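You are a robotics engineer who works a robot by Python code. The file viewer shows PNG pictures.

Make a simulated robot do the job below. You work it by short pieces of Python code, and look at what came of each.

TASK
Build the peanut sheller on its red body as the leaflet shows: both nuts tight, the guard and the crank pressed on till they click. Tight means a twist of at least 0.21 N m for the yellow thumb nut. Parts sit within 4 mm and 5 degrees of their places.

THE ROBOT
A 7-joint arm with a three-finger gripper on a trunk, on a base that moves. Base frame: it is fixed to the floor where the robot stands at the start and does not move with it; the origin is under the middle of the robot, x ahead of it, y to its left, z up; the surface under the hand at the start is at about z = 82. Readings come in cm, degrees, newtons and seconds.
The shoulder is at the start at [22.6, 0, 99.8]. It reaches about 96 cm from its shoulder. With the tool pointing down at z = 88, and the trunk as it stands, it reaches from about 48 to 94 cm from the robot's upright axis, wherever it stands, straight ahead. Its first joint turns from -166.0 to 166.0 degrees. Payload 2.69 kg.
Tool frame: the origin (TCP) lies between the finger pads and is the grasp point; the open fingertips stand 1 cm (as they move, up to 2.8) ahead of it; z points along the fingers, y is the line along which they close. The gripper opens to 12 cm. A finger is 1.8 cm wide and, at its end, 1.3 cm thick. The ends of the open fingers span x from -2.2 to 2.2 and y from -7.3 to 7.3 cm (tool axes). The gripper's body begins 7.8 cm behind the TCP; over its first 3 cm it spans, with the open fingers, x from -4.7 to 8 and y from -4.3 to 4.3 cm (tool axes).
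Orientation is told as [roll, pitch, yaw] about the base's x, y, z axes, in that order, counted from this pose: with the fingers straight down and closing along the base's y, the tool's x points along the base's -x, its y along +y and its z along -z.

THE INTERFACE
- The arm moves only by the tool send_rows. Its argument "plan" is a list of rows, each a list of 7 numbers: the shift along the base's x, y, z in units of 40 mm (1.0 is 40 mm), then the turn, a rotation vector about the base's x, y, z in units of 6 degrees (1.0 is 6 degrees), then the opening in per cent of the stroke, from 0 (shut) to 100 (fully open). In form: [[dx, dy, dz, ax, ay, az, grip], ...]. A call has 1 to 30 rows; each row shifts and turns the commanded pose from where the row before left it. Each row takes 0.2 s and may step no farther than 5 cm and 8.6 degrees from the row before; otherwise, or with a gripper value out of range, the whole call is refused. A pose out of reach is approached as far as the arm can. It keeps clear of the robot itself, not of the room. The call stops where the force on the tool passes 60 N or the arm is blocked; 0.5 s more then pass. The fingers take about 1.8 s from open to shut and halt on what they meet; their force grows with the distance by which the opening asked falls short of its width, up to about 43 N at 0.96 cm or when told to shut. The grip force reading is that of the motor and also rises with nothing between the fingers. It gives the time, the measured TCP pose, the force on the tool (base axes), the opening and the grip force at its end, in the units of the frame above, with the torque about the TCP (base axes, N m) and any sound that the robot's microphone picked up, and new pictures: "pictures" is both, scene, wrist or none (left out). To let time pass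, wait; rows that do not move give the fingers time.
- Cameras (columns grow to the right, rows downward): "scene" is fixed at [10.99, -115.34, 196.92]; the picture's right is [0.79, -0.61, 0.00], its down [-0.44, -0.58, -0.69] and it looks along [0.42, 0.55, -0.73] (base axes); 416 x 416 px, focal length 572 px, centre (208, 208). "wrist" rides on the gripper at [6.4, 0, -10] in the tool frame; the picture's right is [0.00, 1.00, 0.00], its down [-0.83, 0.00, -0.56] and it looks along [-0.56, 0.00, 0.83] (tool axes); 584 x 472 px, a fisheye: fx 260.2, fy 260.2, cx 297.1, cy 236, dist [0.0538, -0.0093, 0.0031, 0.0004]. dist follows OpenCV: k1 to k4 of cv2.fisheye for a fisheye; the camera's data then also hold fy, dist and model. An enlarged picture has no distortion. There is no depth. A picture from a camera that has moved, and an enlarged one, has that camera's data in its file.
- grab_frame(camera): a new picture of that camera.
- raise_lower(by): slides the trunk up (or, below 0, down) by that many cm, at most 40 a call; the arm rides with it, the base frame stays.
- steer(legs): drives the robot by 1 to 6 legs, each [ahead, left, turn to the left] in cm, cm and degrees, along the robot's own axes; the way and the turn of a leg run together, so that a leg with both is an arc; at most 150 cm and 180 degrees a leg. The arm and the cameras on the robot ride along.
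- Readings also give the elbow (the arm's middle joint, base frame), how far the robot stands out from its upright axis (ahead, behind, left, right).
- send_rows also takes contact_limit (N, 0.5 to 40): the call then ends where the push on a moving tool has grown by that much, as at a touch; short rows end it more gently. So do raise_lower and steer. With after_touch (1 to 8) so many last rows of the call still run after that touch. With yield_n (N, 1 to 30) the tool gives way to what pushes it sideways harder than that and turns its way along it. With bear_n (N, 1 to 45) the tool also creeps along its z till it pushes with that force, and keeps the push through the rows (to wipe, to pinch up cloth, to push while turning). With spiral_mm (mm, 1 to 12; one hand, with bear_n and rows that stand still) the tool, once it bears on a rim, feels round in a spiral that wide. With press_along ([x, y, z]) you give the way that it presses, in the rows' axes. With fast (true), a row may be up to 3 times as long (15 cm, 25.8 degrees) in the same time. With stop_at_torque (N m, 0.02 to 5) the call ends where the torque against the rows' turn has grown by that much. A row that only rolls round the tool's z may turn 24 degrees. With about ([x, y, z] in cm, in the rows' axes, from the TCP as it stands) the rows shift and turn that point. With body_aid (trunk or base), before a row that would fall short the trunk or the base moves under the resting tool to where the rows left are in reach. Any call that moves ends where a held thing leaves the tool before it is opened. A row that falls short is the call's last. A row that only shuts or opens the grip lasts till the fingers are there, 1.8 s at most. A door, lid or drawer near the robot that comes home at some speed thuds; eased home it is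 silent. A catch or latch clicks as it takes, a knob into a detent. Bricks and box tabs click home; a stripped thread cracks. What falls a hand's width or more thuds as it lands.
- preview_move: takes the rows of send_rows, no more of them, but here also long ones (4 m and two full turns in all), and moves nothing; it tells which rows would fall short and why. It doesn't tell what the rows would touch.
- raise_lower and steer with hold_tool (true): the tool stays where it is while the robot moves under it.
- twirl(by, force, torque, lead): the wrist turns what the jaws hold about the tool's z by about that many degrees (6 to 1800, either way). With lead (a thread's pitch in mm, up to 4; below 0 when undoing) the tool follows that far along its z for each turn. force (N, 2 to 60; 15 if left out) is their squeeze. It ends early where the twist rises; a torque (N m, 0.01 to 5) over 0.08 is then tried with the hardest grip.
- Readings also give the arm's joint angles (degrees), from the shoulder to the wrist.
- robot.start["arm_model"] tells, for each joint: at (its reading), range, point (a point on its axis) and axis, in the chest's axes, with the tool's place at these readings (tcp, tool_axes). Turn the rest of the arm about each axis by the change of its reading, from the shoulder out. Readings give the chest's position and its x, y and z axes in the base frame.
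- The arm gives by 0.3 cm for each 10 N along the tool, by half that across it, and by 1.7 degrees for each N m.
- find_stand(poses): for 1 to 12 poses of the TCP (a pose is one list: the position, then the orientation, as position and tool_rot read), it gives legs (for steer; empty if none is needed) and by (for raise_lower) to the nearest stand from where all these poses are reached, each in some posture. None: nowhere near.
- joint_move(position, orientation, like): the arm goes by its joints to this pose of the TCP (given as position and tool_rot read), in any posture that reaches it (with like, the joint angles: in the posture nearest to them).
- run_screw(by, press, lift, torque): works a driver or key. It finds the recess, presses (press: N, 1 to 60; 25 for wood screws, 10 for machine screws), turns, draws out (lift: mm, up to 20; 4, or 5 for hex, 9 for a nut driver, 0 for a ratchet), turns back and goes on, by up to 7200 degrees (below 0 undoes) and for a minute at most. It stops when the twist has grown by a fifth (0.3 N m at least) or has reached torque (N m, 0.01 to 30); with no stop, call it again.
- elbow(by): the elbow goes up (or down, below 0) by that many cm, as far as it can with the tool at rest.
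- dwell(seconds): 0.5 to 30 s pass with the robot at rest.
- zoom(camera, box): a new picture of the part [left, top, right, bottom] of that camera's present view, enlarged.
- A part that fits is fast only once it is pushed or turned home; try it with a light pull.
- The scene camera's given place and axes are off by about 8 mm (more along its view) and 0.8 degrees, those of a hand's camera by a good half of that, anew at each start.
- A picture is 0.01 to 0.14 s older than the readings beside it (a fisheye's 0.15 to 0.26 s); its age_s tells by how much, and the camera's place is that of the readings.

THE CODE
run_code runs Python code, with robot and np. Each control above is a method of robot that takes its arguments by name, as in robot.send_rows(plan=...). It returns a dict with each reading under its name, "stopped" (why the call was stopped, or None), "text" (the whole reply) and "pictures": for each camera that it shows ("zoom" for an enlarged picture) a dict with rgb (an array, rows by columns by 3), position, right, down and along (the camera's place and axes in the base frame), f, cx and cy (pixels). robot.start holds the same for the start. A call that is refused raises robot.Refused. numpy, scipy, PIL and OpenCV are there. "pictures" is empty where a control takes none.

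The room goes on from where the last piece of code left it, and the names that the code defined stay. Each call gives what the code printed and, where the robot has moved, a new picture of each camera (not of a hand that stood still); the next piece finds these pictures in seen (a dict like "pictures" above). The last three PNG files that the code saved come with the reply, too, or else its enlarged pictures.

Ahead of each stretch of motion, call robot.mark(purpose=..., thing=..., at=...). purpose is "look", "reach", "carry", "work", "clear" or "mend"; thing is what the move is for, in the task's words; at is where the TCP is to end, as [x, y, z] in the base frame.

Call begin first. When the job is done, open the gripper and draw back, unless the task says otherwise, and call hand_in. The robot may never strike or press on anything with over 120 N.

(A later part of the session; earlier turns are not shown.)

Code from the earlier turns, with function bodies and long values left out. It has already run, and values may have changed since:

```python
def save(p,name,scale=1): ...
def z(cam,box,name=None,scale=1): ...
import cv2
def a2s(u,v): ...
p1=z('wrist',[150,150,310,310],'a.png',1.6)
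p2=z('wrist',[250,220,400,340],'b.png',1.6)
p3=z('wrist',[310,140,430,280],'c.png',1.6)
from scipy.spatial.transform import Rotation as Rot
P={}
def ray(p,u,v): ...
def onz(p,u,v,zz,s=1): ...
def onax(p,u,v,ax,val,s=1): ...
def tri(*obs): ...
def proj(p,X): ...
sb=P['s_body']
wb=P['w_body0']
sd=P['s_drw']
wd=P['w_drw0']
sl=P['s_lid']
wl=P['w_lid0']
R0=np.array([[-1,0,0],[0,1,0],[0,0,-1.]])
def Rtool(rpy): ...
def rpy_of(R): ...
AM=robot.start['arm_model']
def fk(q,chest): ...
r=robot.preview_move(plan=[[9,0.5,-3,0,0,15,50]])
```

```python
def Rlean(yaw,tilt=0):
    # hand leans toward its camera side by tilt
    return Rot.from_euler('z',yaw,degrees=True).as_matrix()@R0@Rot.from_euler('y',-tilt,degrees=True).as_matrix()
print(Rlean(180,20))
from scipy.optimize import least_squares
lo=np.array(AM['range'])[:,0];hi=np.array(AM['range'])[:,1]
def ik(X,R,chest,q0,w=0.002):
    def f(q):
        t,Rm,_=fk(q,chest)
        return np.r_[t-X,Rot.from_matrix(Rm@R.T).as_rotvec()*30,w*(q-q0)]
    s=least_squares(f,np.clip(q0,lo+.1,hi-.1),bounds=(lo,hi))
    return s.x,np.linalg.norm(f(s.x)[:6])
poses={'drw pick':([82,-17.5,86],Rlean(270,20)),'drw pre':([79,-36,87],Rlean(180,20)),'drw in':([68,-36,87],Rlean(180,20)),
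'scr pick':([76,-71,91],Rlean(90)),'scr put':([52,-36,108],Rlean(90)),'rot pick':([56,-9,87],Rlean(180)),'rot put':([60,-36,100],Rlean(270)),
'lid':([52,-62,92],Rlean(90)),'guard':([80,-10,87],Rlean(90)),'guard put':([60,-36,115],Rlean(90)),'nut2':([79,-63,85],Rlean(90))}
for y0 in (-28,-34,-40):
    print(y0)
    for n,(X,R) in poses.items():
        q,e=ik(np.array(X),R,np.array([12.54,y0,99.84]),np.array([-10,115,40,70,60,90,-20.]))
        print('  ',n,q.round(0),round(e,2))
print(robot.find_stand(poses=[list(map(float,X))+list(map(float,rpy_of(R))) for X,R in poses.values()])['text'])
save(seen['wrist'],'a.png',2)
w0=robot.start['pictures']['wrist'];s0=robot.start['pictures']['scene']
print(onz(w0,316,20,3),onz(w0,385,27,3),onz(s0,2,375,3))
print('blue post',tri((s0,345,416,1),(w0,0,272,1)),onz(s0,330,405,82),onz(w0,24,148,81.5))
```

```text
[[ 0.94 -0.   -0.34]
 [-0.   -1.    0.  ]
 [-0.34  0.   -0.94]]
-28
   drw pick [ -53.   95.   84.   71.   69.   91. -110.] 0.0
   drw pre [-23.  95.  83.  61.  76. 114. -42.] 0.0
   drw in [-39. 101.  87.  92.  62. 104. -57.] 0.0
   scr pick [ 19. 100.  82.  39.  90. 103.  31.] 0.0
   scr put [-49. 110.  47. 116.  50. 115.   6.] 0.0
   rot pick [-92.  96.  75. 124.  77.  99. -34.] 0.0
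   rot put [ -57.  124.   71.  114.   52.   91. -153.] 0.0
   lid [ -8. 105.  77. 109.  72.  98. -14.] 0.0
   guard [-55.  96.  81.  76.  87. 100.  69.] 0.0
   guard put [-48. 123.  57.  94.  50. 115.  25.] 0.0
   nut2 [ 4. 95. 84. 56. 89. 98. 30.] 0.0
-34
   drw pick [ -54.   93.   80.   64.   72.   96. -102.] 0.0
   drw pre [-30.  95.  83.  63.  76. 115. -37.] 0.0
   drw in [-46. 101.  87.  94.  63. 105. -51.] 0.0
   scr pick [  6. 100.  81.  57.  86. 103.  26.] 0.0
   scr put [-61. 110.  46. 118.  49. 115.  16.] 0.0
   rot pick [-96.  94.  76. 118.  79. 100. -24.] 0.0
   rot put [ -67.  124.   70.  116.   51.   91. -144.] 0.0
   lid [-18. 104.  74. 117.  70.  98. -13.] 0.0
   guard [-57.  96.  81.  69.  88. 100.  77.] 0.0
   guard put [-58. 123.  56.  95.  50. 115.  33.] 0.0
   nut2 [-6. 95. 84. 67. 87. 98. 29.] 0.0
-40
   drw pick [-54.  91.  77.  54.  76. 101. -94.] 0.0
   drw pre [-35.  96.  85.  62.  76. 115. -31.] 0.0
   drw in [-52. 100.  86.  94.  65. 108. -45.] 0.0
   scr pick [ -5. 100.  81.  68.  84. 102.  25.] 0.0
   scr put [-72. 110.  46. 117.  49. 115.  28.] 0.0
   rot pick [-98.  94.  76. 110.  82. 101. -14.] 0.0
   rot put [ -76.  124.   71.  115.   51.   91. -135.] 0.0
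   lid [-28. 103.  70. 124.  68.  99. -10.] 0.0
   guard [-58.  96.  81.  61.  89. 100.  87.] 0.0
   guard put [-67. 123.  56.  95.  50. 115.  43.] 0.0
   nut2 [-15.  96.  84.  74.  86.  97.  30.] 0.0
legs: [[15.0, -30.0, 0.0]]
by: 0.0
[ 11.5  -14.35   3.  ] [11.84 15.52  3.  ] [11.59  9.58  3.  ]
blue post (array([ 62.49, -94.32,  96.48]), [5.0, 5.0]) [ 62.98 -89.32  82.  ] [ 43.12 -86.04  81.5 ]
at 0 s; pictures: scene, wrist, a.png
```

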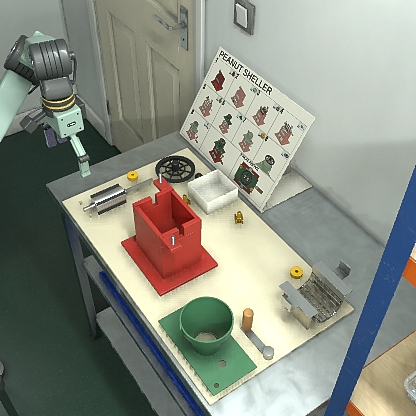

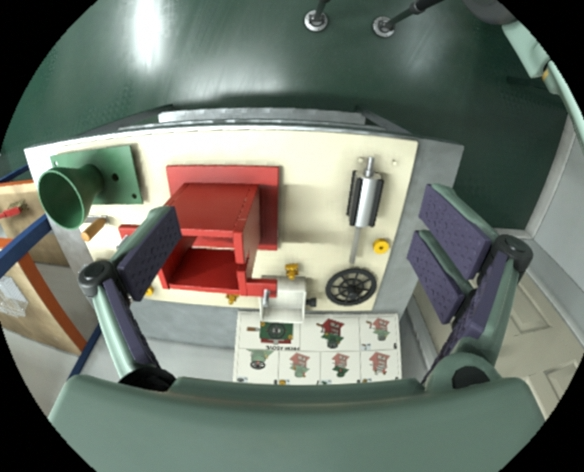

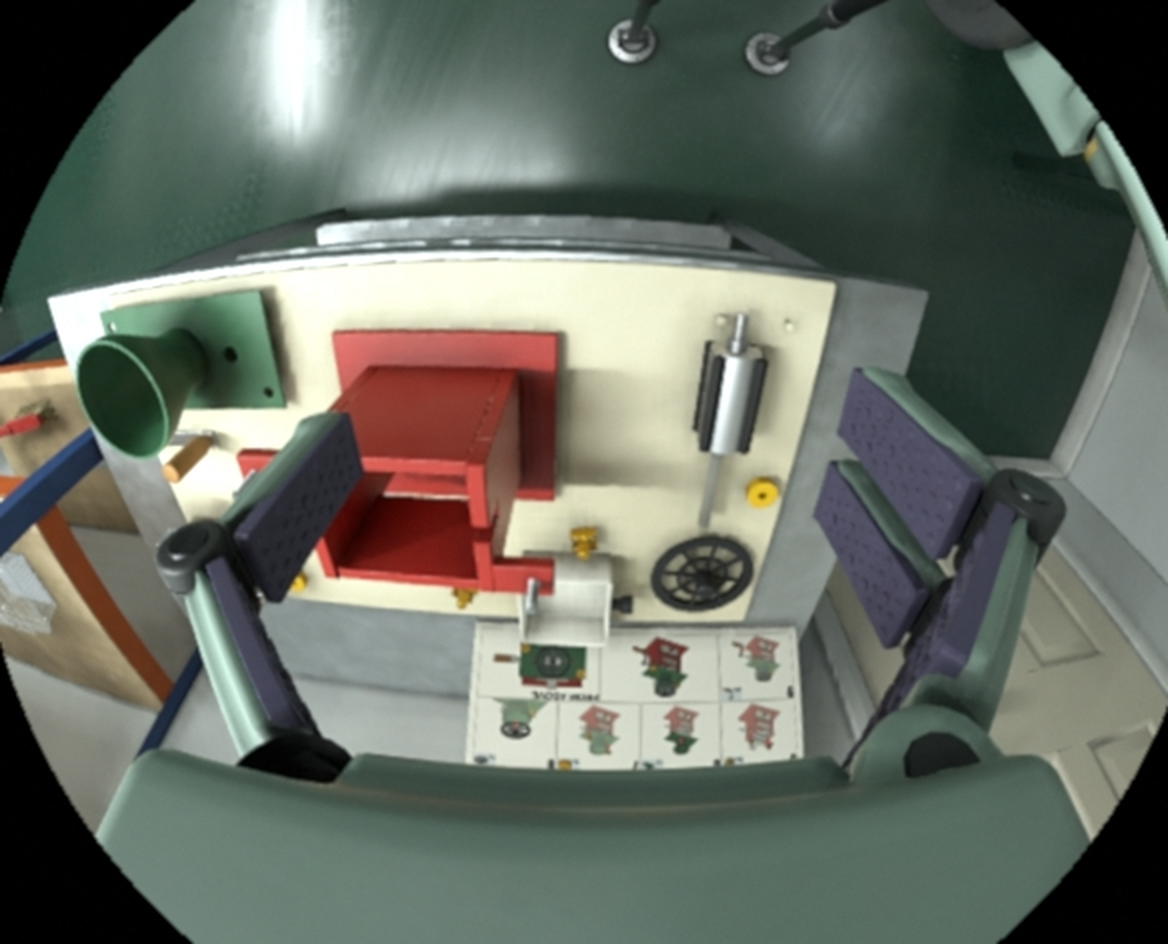

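```python
poses['drw pre']=([80,-36,89],Rlean(180,20))
poses['crank put']=([60,-20,96.7],Rlean(270,45))
poses['crank put90']=([60,-20,96.7],Rlean(270,90))
poses['crank put90b']=([60,-20,96.7],Rlean(90,-90))
for x0,y0 in ((0,-32),(6,-32)):
    print(x0,y0)
    for n,(X,R) in poses.items():
        q,e=ik(np.array(X),R,np.array([12.54+x0,y0,99.84]),np.array([-10,120,20,70,30,70,-20.]))
        print('  ',n,q.round(0),round(e,2), fk(q,np.array([12.54+x0,y0,99.84]))[2][3])
P['w_fing0']=z('wrist',[390,170,530,330],'a.png',1.6)
P['w_fing1']=z('wrist',[80,190,210,320],'b.png',1.6)
P['s_hand0']=z('scene',[10,60,130,180],'c.png',2)
```

```text
0 -32
   drw pick [ -54.  103.   97.   66.   55.   85. -100.] 0.0 [ 46.02  -5.67 107.8 ]
   drw pre [-26. 101.  91.  57.  69. 112. -35.] 0.0 [ 55.9  -19.95 106.92]
   drw in [-43. 110.  95.  94.  55.  97. -48.] 0.0 [ 49.69 -11.38 111.91]
   scr pick [  9. 103.  89.  52.  80.  99.  28.] 0.0 [ 56.52 -41.19 108.17]
   scr put [-57. 110.  46. 117.  49. 115.  12.] 0.0 [ 42.7   -5.64 114.22]
   rot pick [-98. 113.  86. 120.  68.  82. -22.] 0.0 [ 21.49   1.23 114.08]
   rot put [ 69. 109. -63. 115. -60. 104. -36.] 0.0 [ 37.3 -62.2 113.2]
   lid [-17. 116.  81. 114.  63.  87.  -9.] 0.0 [ 54.34 -25.9  115.97]
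   guard [-57. 101.  88.  72.  80.  95.  75.] 0.0 [ 44.51  -4.12 106.81]
   guard put [-55. 123.  56.  95.  50. 115.  30.] 0.0 [ 41.69 -10.03 121.26]
   nut2 [ -3. 100.  91.  63.  81.  93.  30.] 0.0 [ 58.16 -33.55 105.94]
   crank put [-93. 121.  93. 106.  14.  76. -88.] 0.0 [ 24.26  -1.03 118.45]
   crank put90 [-93.  94.  98. 100.  -4.  84. -82.] 0.0 [ 24.19   4.08 101.83]
   crank put90b [-50.  37.   9. 100.  53. 115.  37.] 0.0 [ 38.56 -13.59  73.14]
6 -32
   drw pick [ -63.  113.  104.   83.   45.   76. -100.] 0.0 [ 46.63  -3.55 112.94]
   drw pre [-35. 106.  93.  77.  60. 106. -43.] 0.0 [ 58.82 -14.75 109.54]
   drw in [-50. 116.  95. 107.  50.  90. -52.] 0.0 [ 52.27  -9.42 115.18]
   scr pick [  4. 105.  88.  70.  76.  97.  16.] 0.0 [ 62.96 -37.65 109.42]
   scr put [-59. 109.  39. 125.  41. 115.   4.] 0.0 [ 47.66  -4.71 113.92]
   rot pick [-108.  111.   81.  129.   68.   84.  -21.] 0.0 [ 21.29   0.85 113.14]
   rot put [-48.  96.  50. 130.  59. 115. 172.] 5.86 [ 54.18  -7.18 105.78]
   lid [-16. 120.  79. 122.  59.  83. -16.] 0.0 [ 59.28 -26.66 118.15]
   guard [-68. 102.  87.  87.  78.  94.  70.] 0.0 [ 45.15  -0.8  107.51]
   guard put [-60. 122.  48. 104.  44. 115.  23.] 0.0 [ 45.33  -7.96 121.02]
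   nut2 [ -9. 102.  92.  80.  78.  91.  19.] 0.0 [ 63.87 -30.17 107.39]
   crank put [-105.  124.   90.  115.   12.   76.  -85.] 0.0 [ 24.45  -2.23 119.98]
   crank put90 [-101.  100.  102.  109.   -7.   84.  -75.] 0.0 [ 24.91   3.54 105.49]
   crank put90b [-57.  32.  10. 109.  47. 115.  32.] 0.0 [ 41.14 -13.85  71.2 ]
at 0 s; pictures: a.png, b.png, c.png
```

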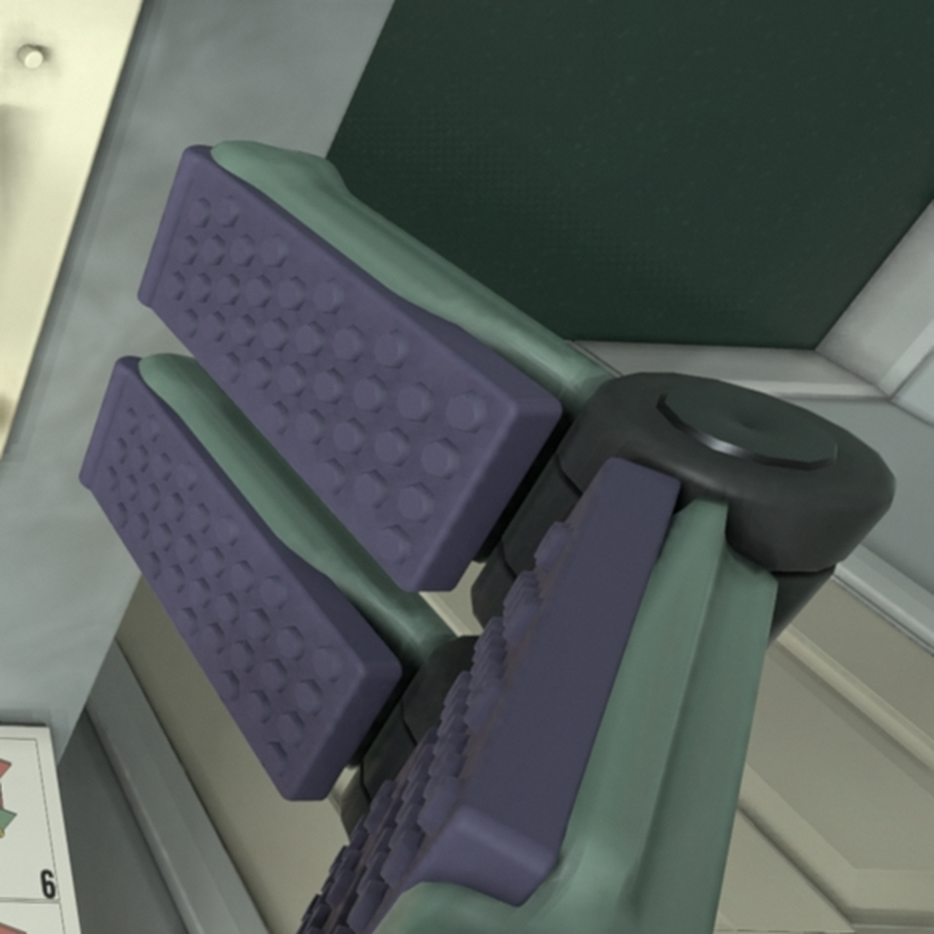

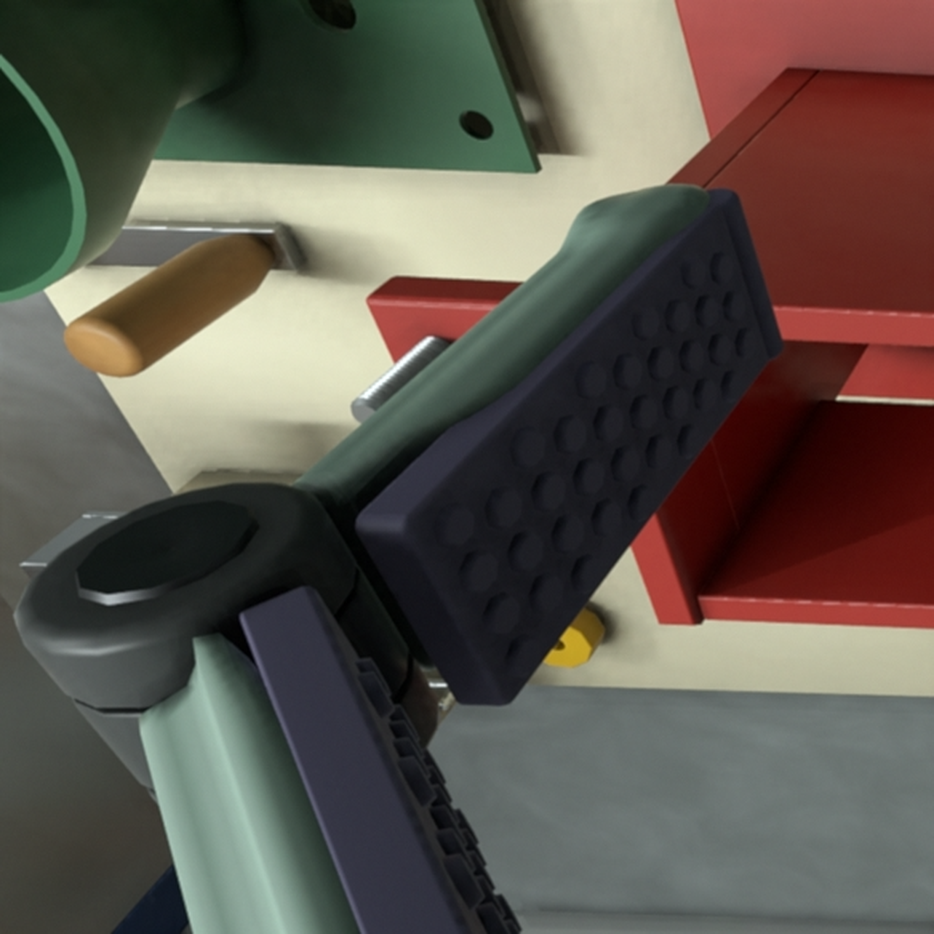

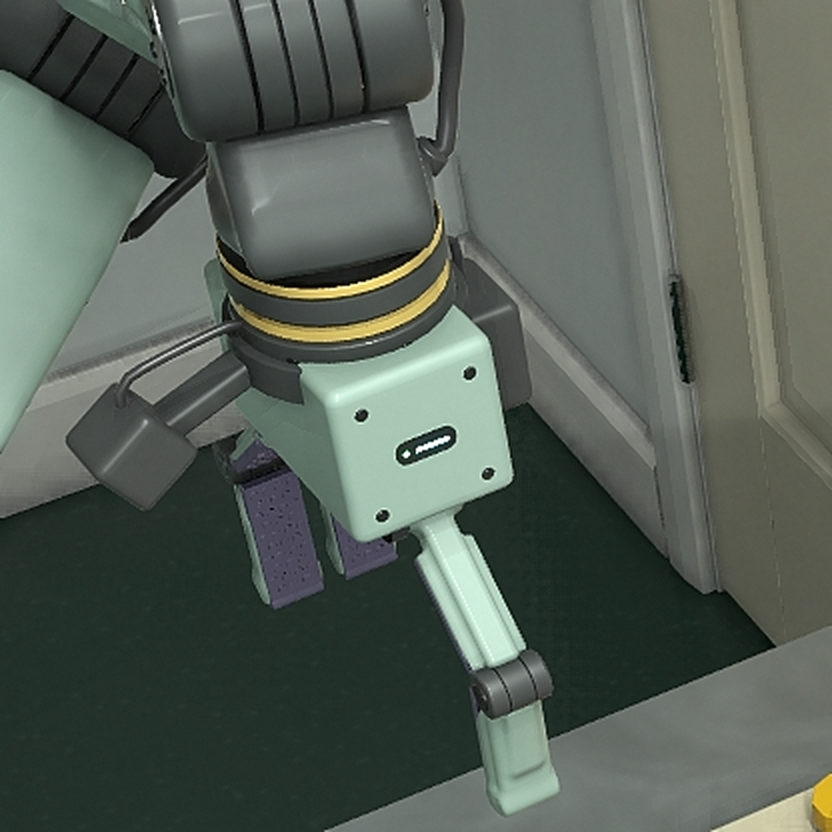

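```python
LOG=[]
def show(r):
    global cur
    cur=r;LOG.append({k:v for k,v in r.items() if k!='pictures'})
    print(r['text'])
P['w0']=w0;P['s0']=s0
POSE={}
for k in P:
    if k.startswith('w'): POSE[k]=(np.array(robot.start['position']),np.array(robot.start['tool_rot']))
robot.mark(purpose='reach',thing='drawer',at=[82,-18,86])
r=robot.steer(legs=[[3,-32,0]]);show(r)
def wz(name,box,fn=None,s=1.6):
    P[name]=z('wrist',box,fn,s);POSE[name]=(np.array(cur['position']),np.array(cur['tool_rot']));return P[name]
def wf(name,fn=None,s=2):
    P[name]=robot.grab_frame(camera='wrist')['pictures']['wrist'];POSE[name]=(np.array(cur['position']),np.array(cur['tool_rot']))
    if fn: save(P[name],fn,s)
    return P[name]
wf('w1','a.png')
```

```text
t: 3.1
position: [47.64, -54.29, 115.37]
tool_rot: [0.0, 0.0, -0.1]
contact_force: [-0.4, 0.6, -0.3]
ft_torque: [0.0, -0.05, 0.0]
opening: 11.98
finger_force: 0.1
joint angles: [-22.9, 122.5, 47.4, 103.9, 43.3, 115.2, 75.0]
elbow: [53.47, -23.37, 121.01]
trunk travel left (down, up): [-57.5, 3.8]
robot x, y, heading: [2.89, -32.25, 0.0]
stands out: [57.8, 30.6, 30.6, 30.6]
chest position: [15.56, -32.18, 99.83]
chest axes: [[1.0, 0.0, 0.0], [0.0, 1.0, -0.0005], [0.0, 0.0005, 1.0]]
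at 3 s; pictures: scene, wrist, a.png
```

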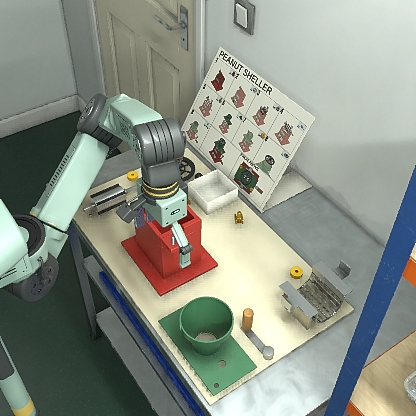

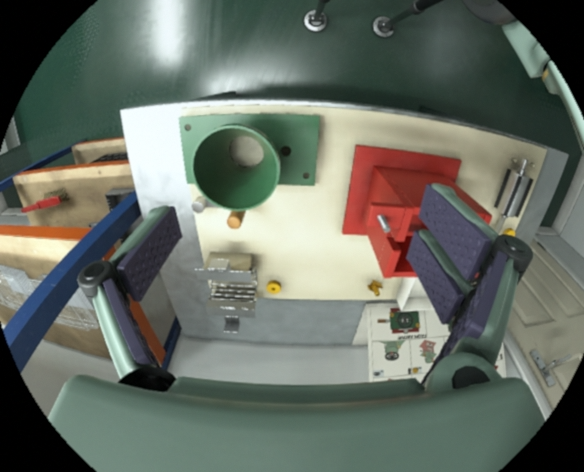

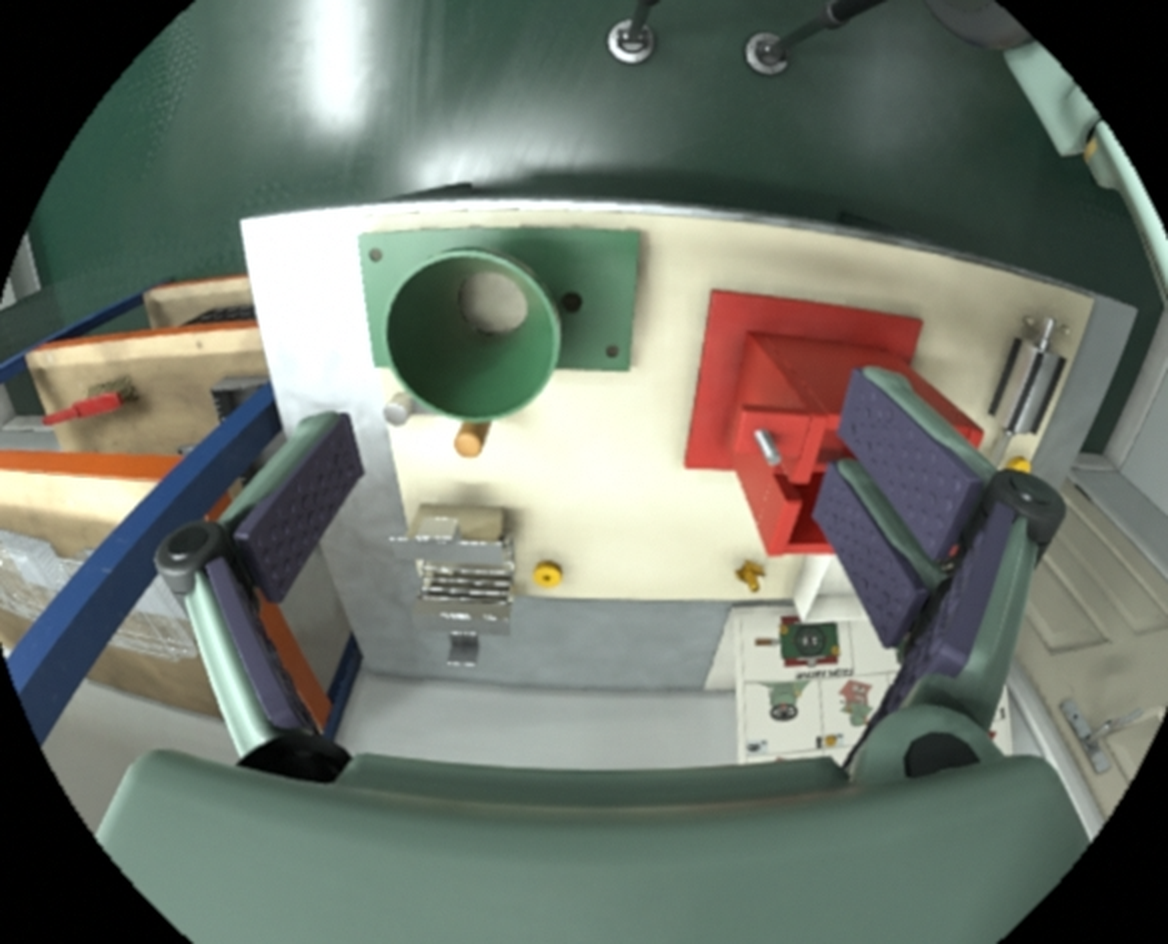

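```python
wz('w_lid1',[170,100,330,245],'a.png')
wz('w_scr1',[185,240,295,345],'b.png')
wz('w_body1',[335,135,475,305],'c.png')
```

```text
at 3 s; pictures: a.png, b.png, c.png
```

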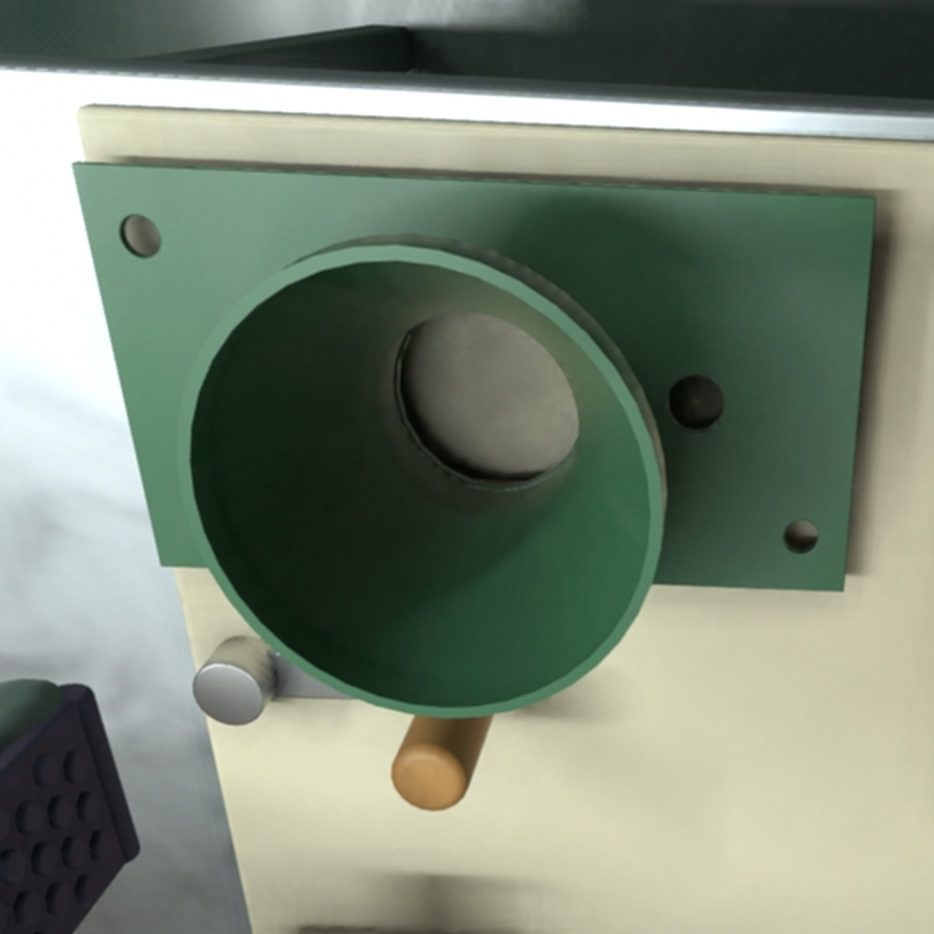

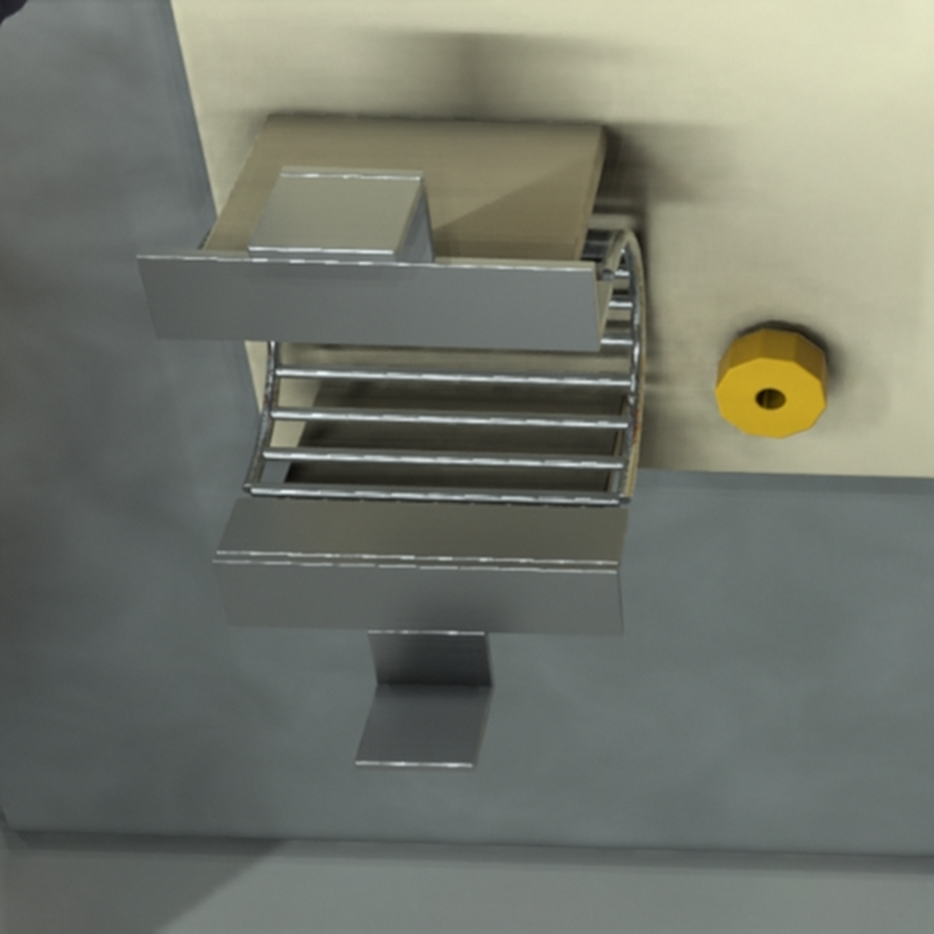

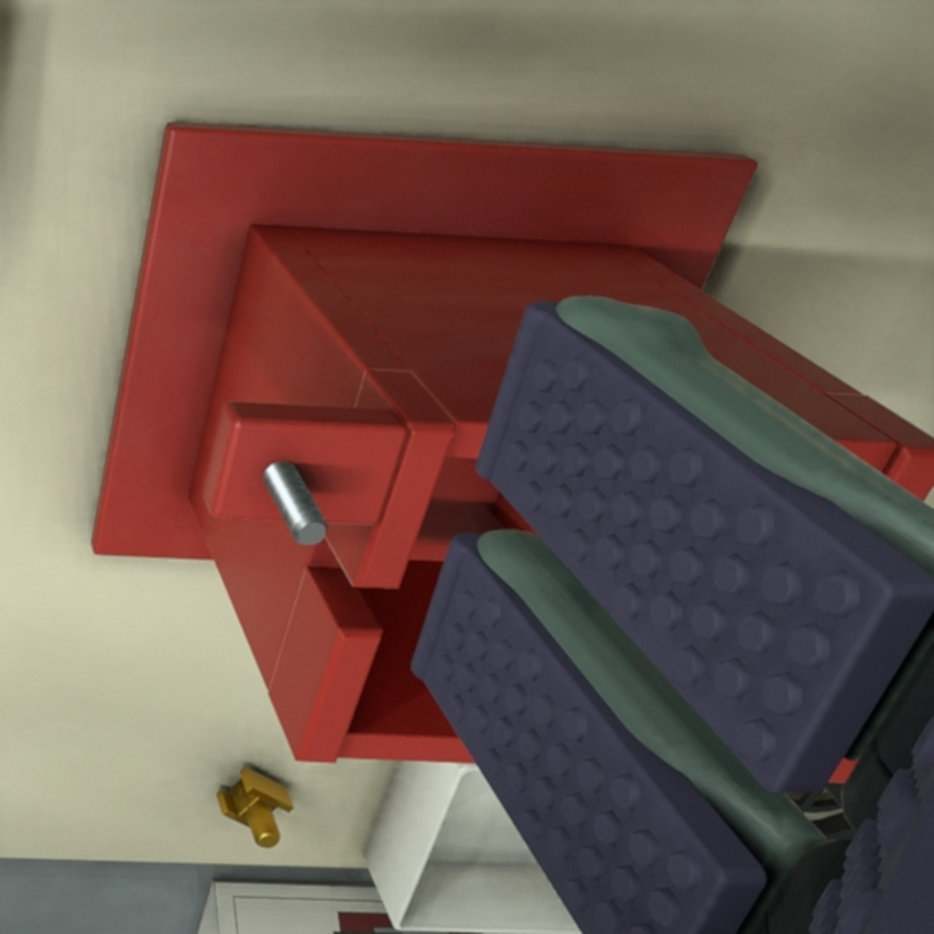

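```python
from scipy.spatial.transform import Slerp
GRIP=100.
def pose():
    return np.array(cur['position'],float),Rtool(cur['tool_rot'])
def rows_to(wps,start=None,step=3.5,rstep=8.3,g0=None):
    """wps: list of (pos,R,grip[,step]); straight segments"""
    X,R=start if start is not None else pose()
    g=GRIP if g0 is None else g0
    rows=[]
    for w in wps:
        X1=np.array(w[0],float);R1=R if w[1] is None else w[1];g1=g if w[2] is None else w[2]
        st=w[3] if len(w)>3 else step
        rv=Rot.from_matrix(R1@R.T).as_rotvec(degrees=True)
        n=max(1,int(np.ceil(np.linalg.norm(X1-X)/st-1e-6)),int(np.ceil(np.linalg.norm(rv)/rstep)))
        for i in range(n):
            rows.append([*map(float,(X1-X)/n/4),*map(float,rv/n/6),float(g+(g1-g)*(i+1)/n)])
        X,R,g=X1,R1,g1
    return rows
def run(rows,**kw):
    global GRIP
    for i in range(0,len(rows),30):
        r=robot.send_rows(plan=rows[i:i+30],**kw)
        GRIP=rows[i:i+30][-1][6]
        if r['stopped'] or i+30>=len(rows): break
    show(r);return r
def go(wps,check=True,step=3.5,rstep=8.3,**kw):
    rows=rows_to(wps,step=step,rstep=rstep)
    if check and len(rows)<=30:
        t=robot.preview_move(plan=rows)['text']
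        if 'every row' not in t:
            print('PREVIEW:',t);return None
    return run(rows,**kw)
allr=rows_to([([59,-44,112],Rlean(90),100),([72,-31,107],Rlean(180),100),([82,-16.5,97],Rlean(270,20),100)],rstep=16,step=9)
print(robot.preview_move(plan=allr)['text'])
go([([59,-44,112],Rlean(90),100)])
wf('w2','a.png')
```

```text
every row is in reach
t: 5.7
position: [58.98, -43.8, 111.76]
tool_rot: [0.2, 0.1, 90.2]
contact_force: [-1.0, -0.8, -0.3]
ft_torque: [-0.03, 0.05, -0.01]
opening: 11.98
finger_force: 0.0
joint angles: [-48.1, 123.7, 56.0, 103.5, 46.6, 108.8, 16.3]
elbow: [47.11, -12.7, 121.39]
joints allow a turn about the tool's z of: [160.0, -180.0]
trunk travel left (down, up): [-57.5, 3.8]
robot x, y, heading: [2.9, -32.28, 0.0]
stands out: [64.1, 30.6, 30.6, 30.6]
chest position: [15.6, -32.14, 99.76]
chest axes: [[1.0, -0.0001, -0.0002], [0.0001, 1.0, 0.0], [0.0002, 0.0, 1.0]]
at 6 s; pictures: scene, wrist, a.png
```

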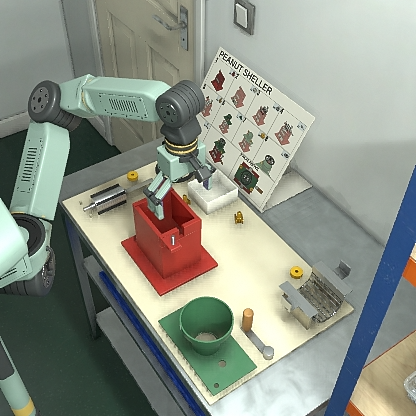

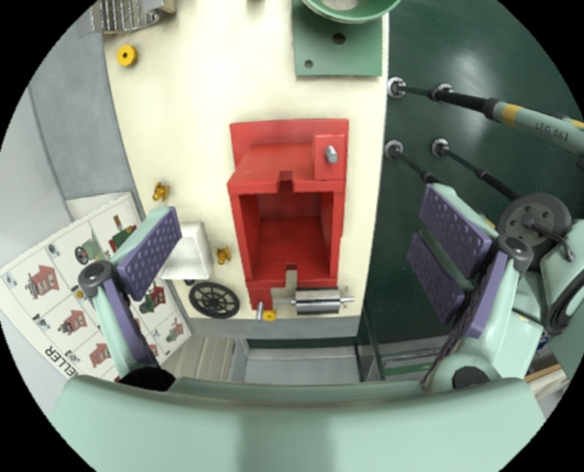

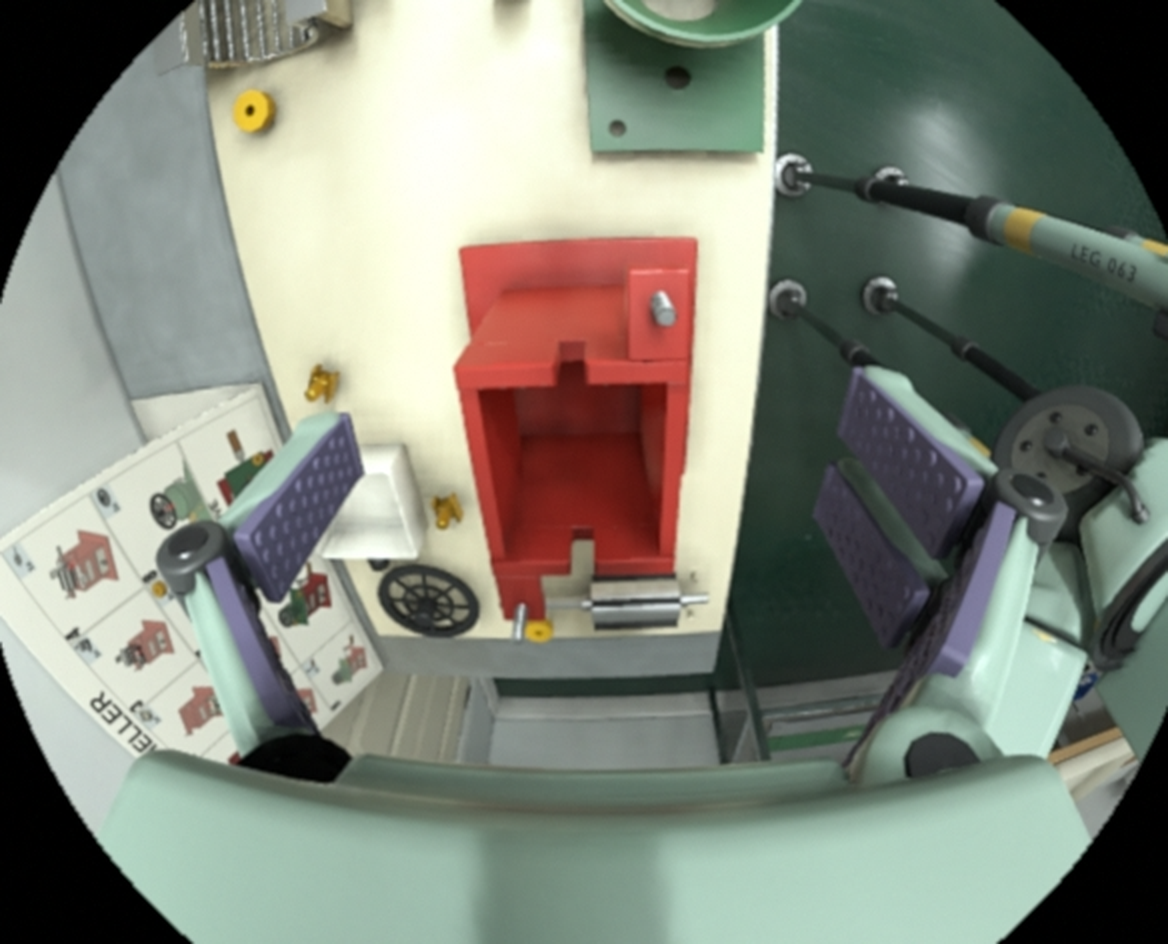

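```python
wz('w_body2a',[220,105,360,215],'a.png')
wz('w_body2b',[230,225,365,335],'b.png')
wz('w_drw2',[140,175,250,325],'c.png')
wz('w_lid2',[280,0,400,90]);wz('w_nut2',[85,0,180,80])
```

```text
at 6 s; pictures: a.png, b.png, c.png
```

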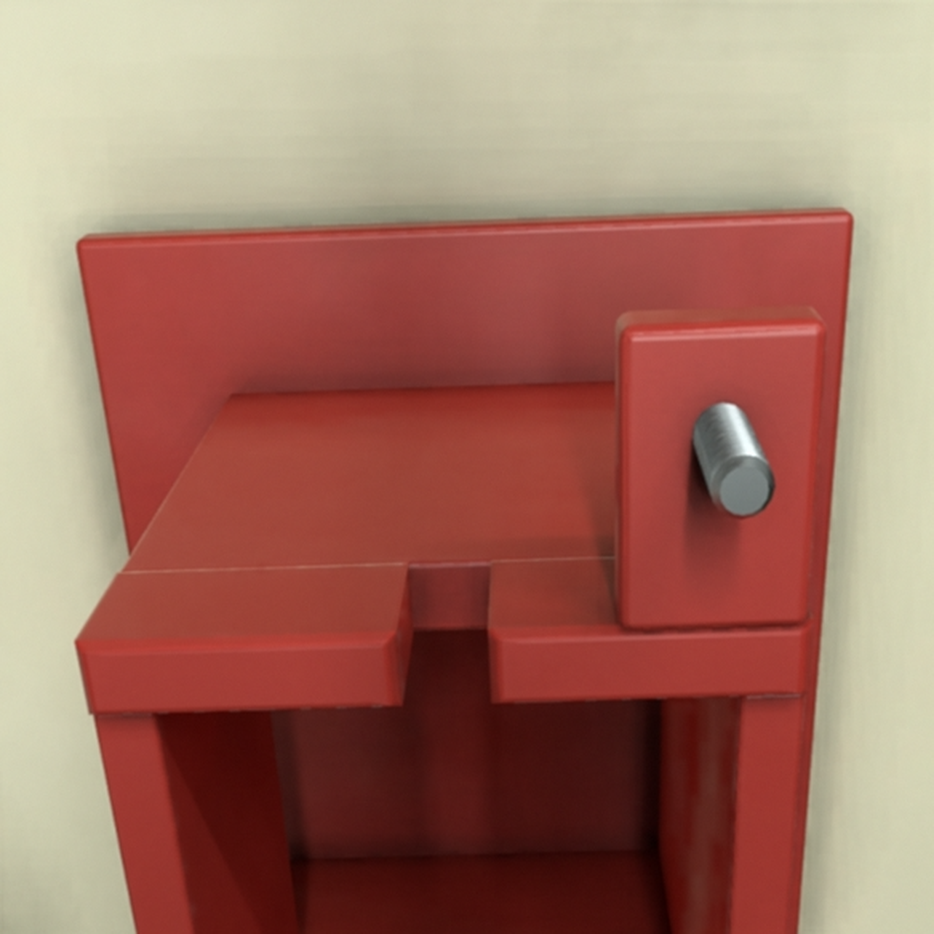

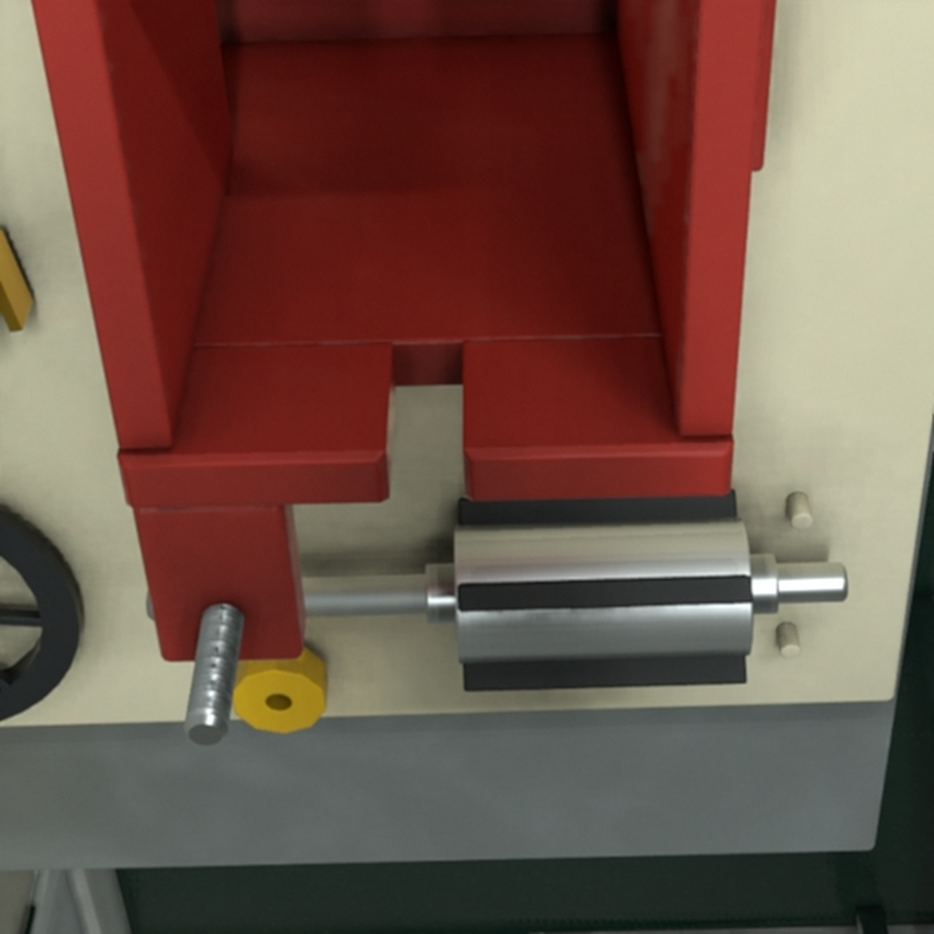

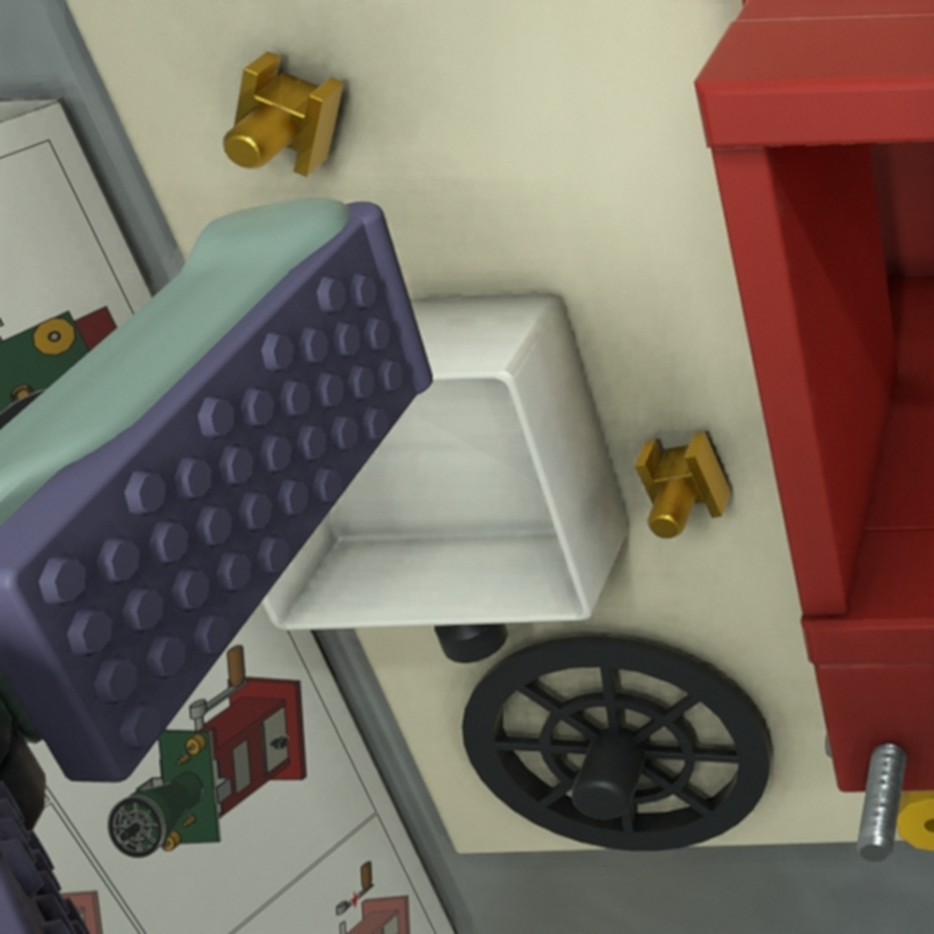

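```python
save(P['w_lid2'],'a.png',1.6);save(P['w_nut2'],'b.png',1.6)
wz('w_leaf2',[0,190,190,380],'c.png',2)
```

```text
at 6 s; pictures: a.png, b.png, c.png
```

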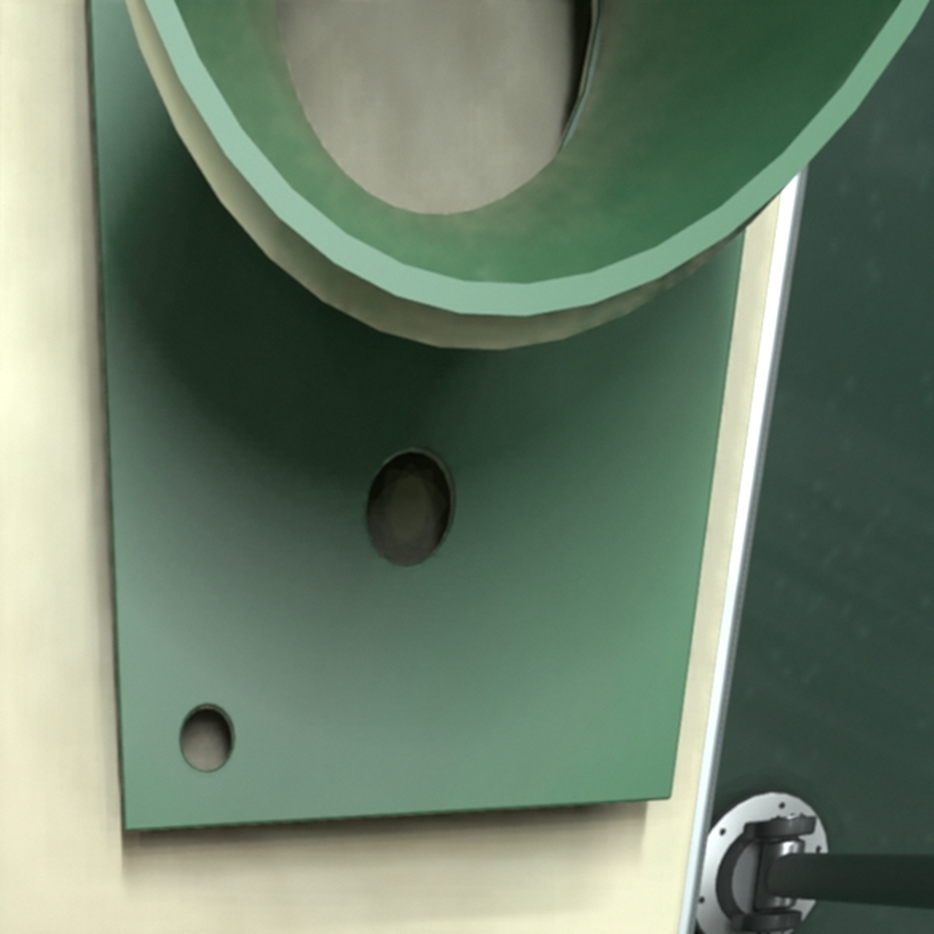

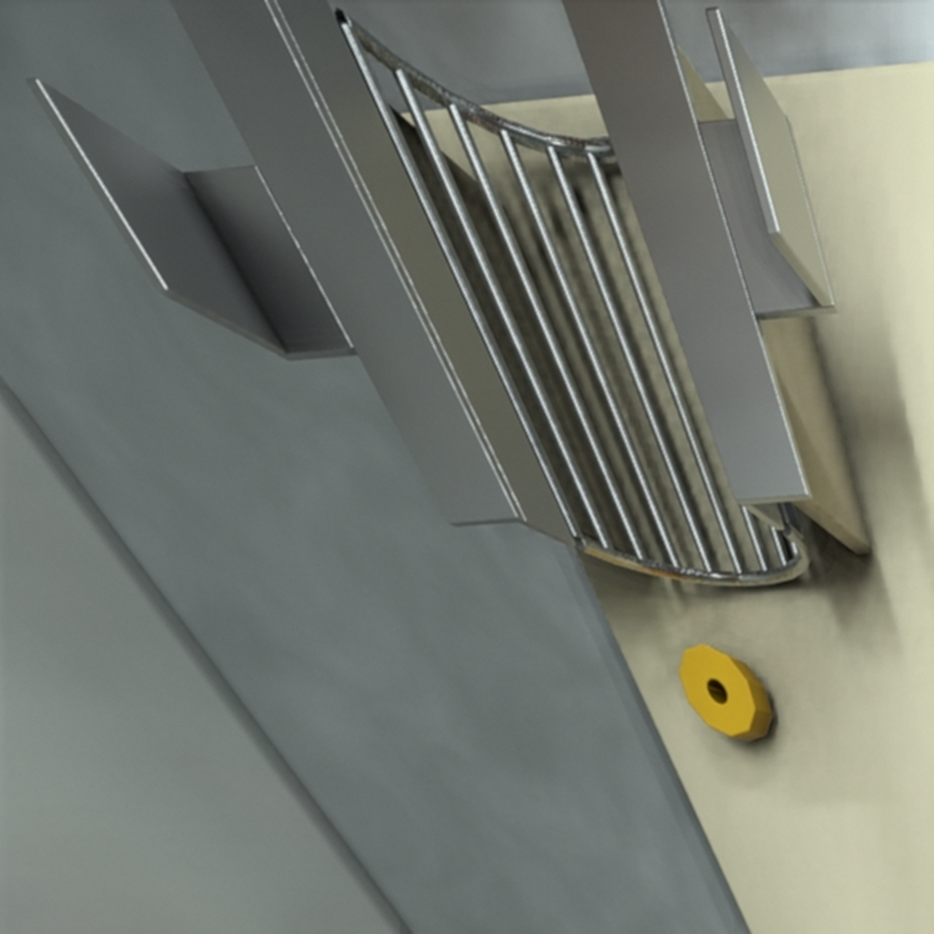

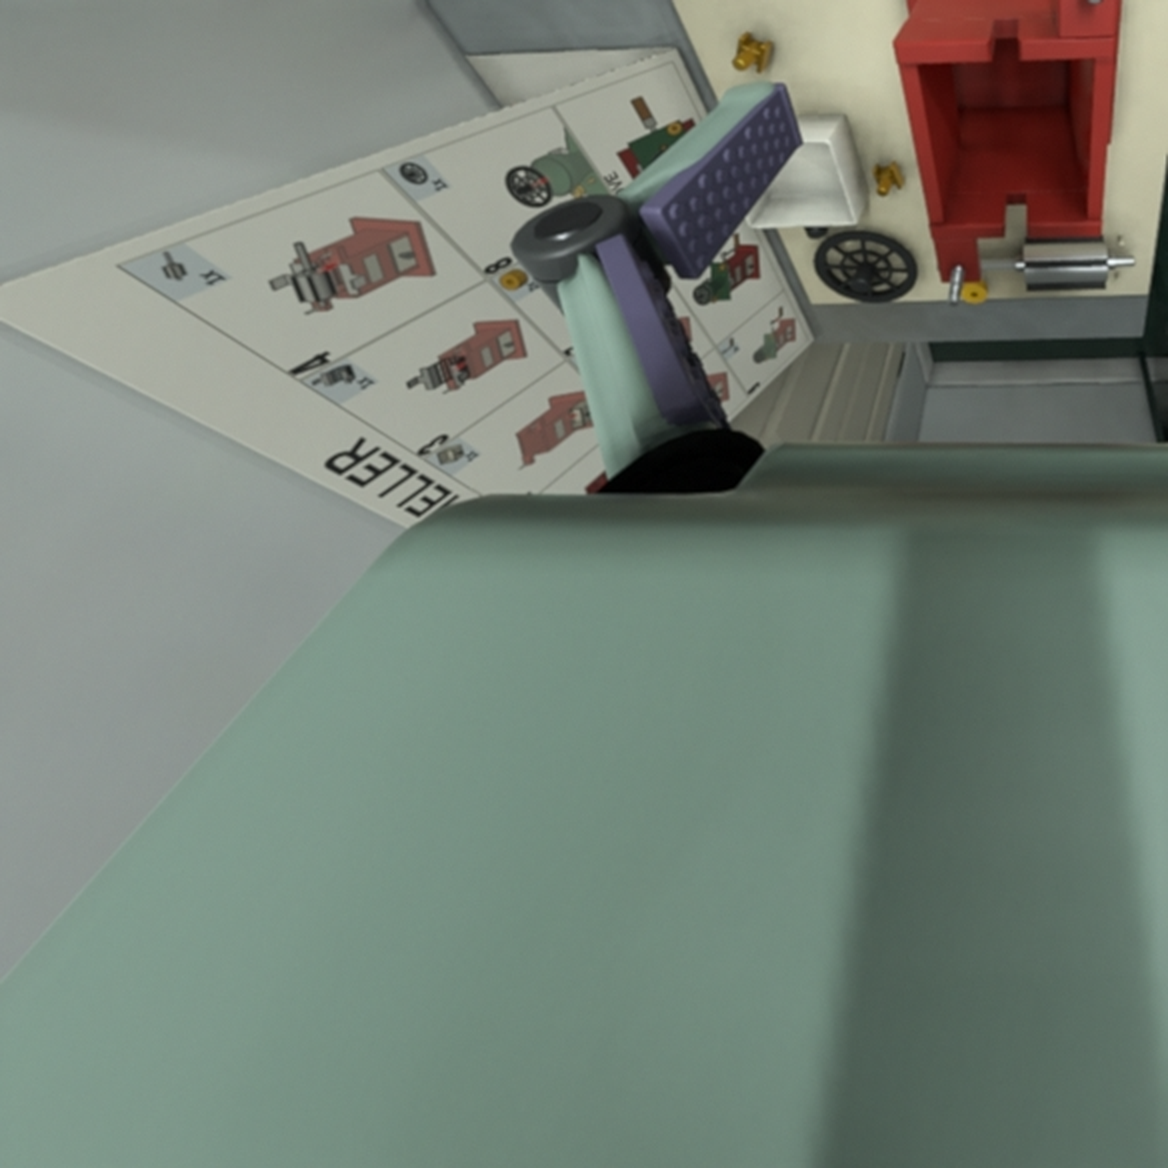

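```python
go([([73,-30,106],Rlean(180),100)])
wf('w3','a.png')
```

```text
t: 8.3
position: [72.92, -30.06, 106.31]
tool_rot: [-0.2, -0.3, -179.8]
contact_force: [0.0, -0.5, -0.2]
ft_torque: [0.04, -0.02, 0.04]
opening: 11.98
finger_force: 0.0
joint angles: [-54.7, 119.4, 72.5, 89.2, 59.6, 105.9, -43.6]
elbow: [46.46, -8.83, 118.17]
joints allow a turn about the tool's z of: [220.0, -130.0]
trunk travel left (down, up): [-57.5, 3.8]
robot x, y, heading: [2.9, -32.28, 0.0]
stands out: [78.8, 30.6, 30.6, 30.6]
chest position: [15.58, -32.15, 99.78]
chest axes: [[1.0, -0.0001, 0.0002], [0.0001, 1.0, 0.0001], [-0.0002, -0.0001, 1.0]]
at 8 s; pictures: scene, wrist, a.png
```

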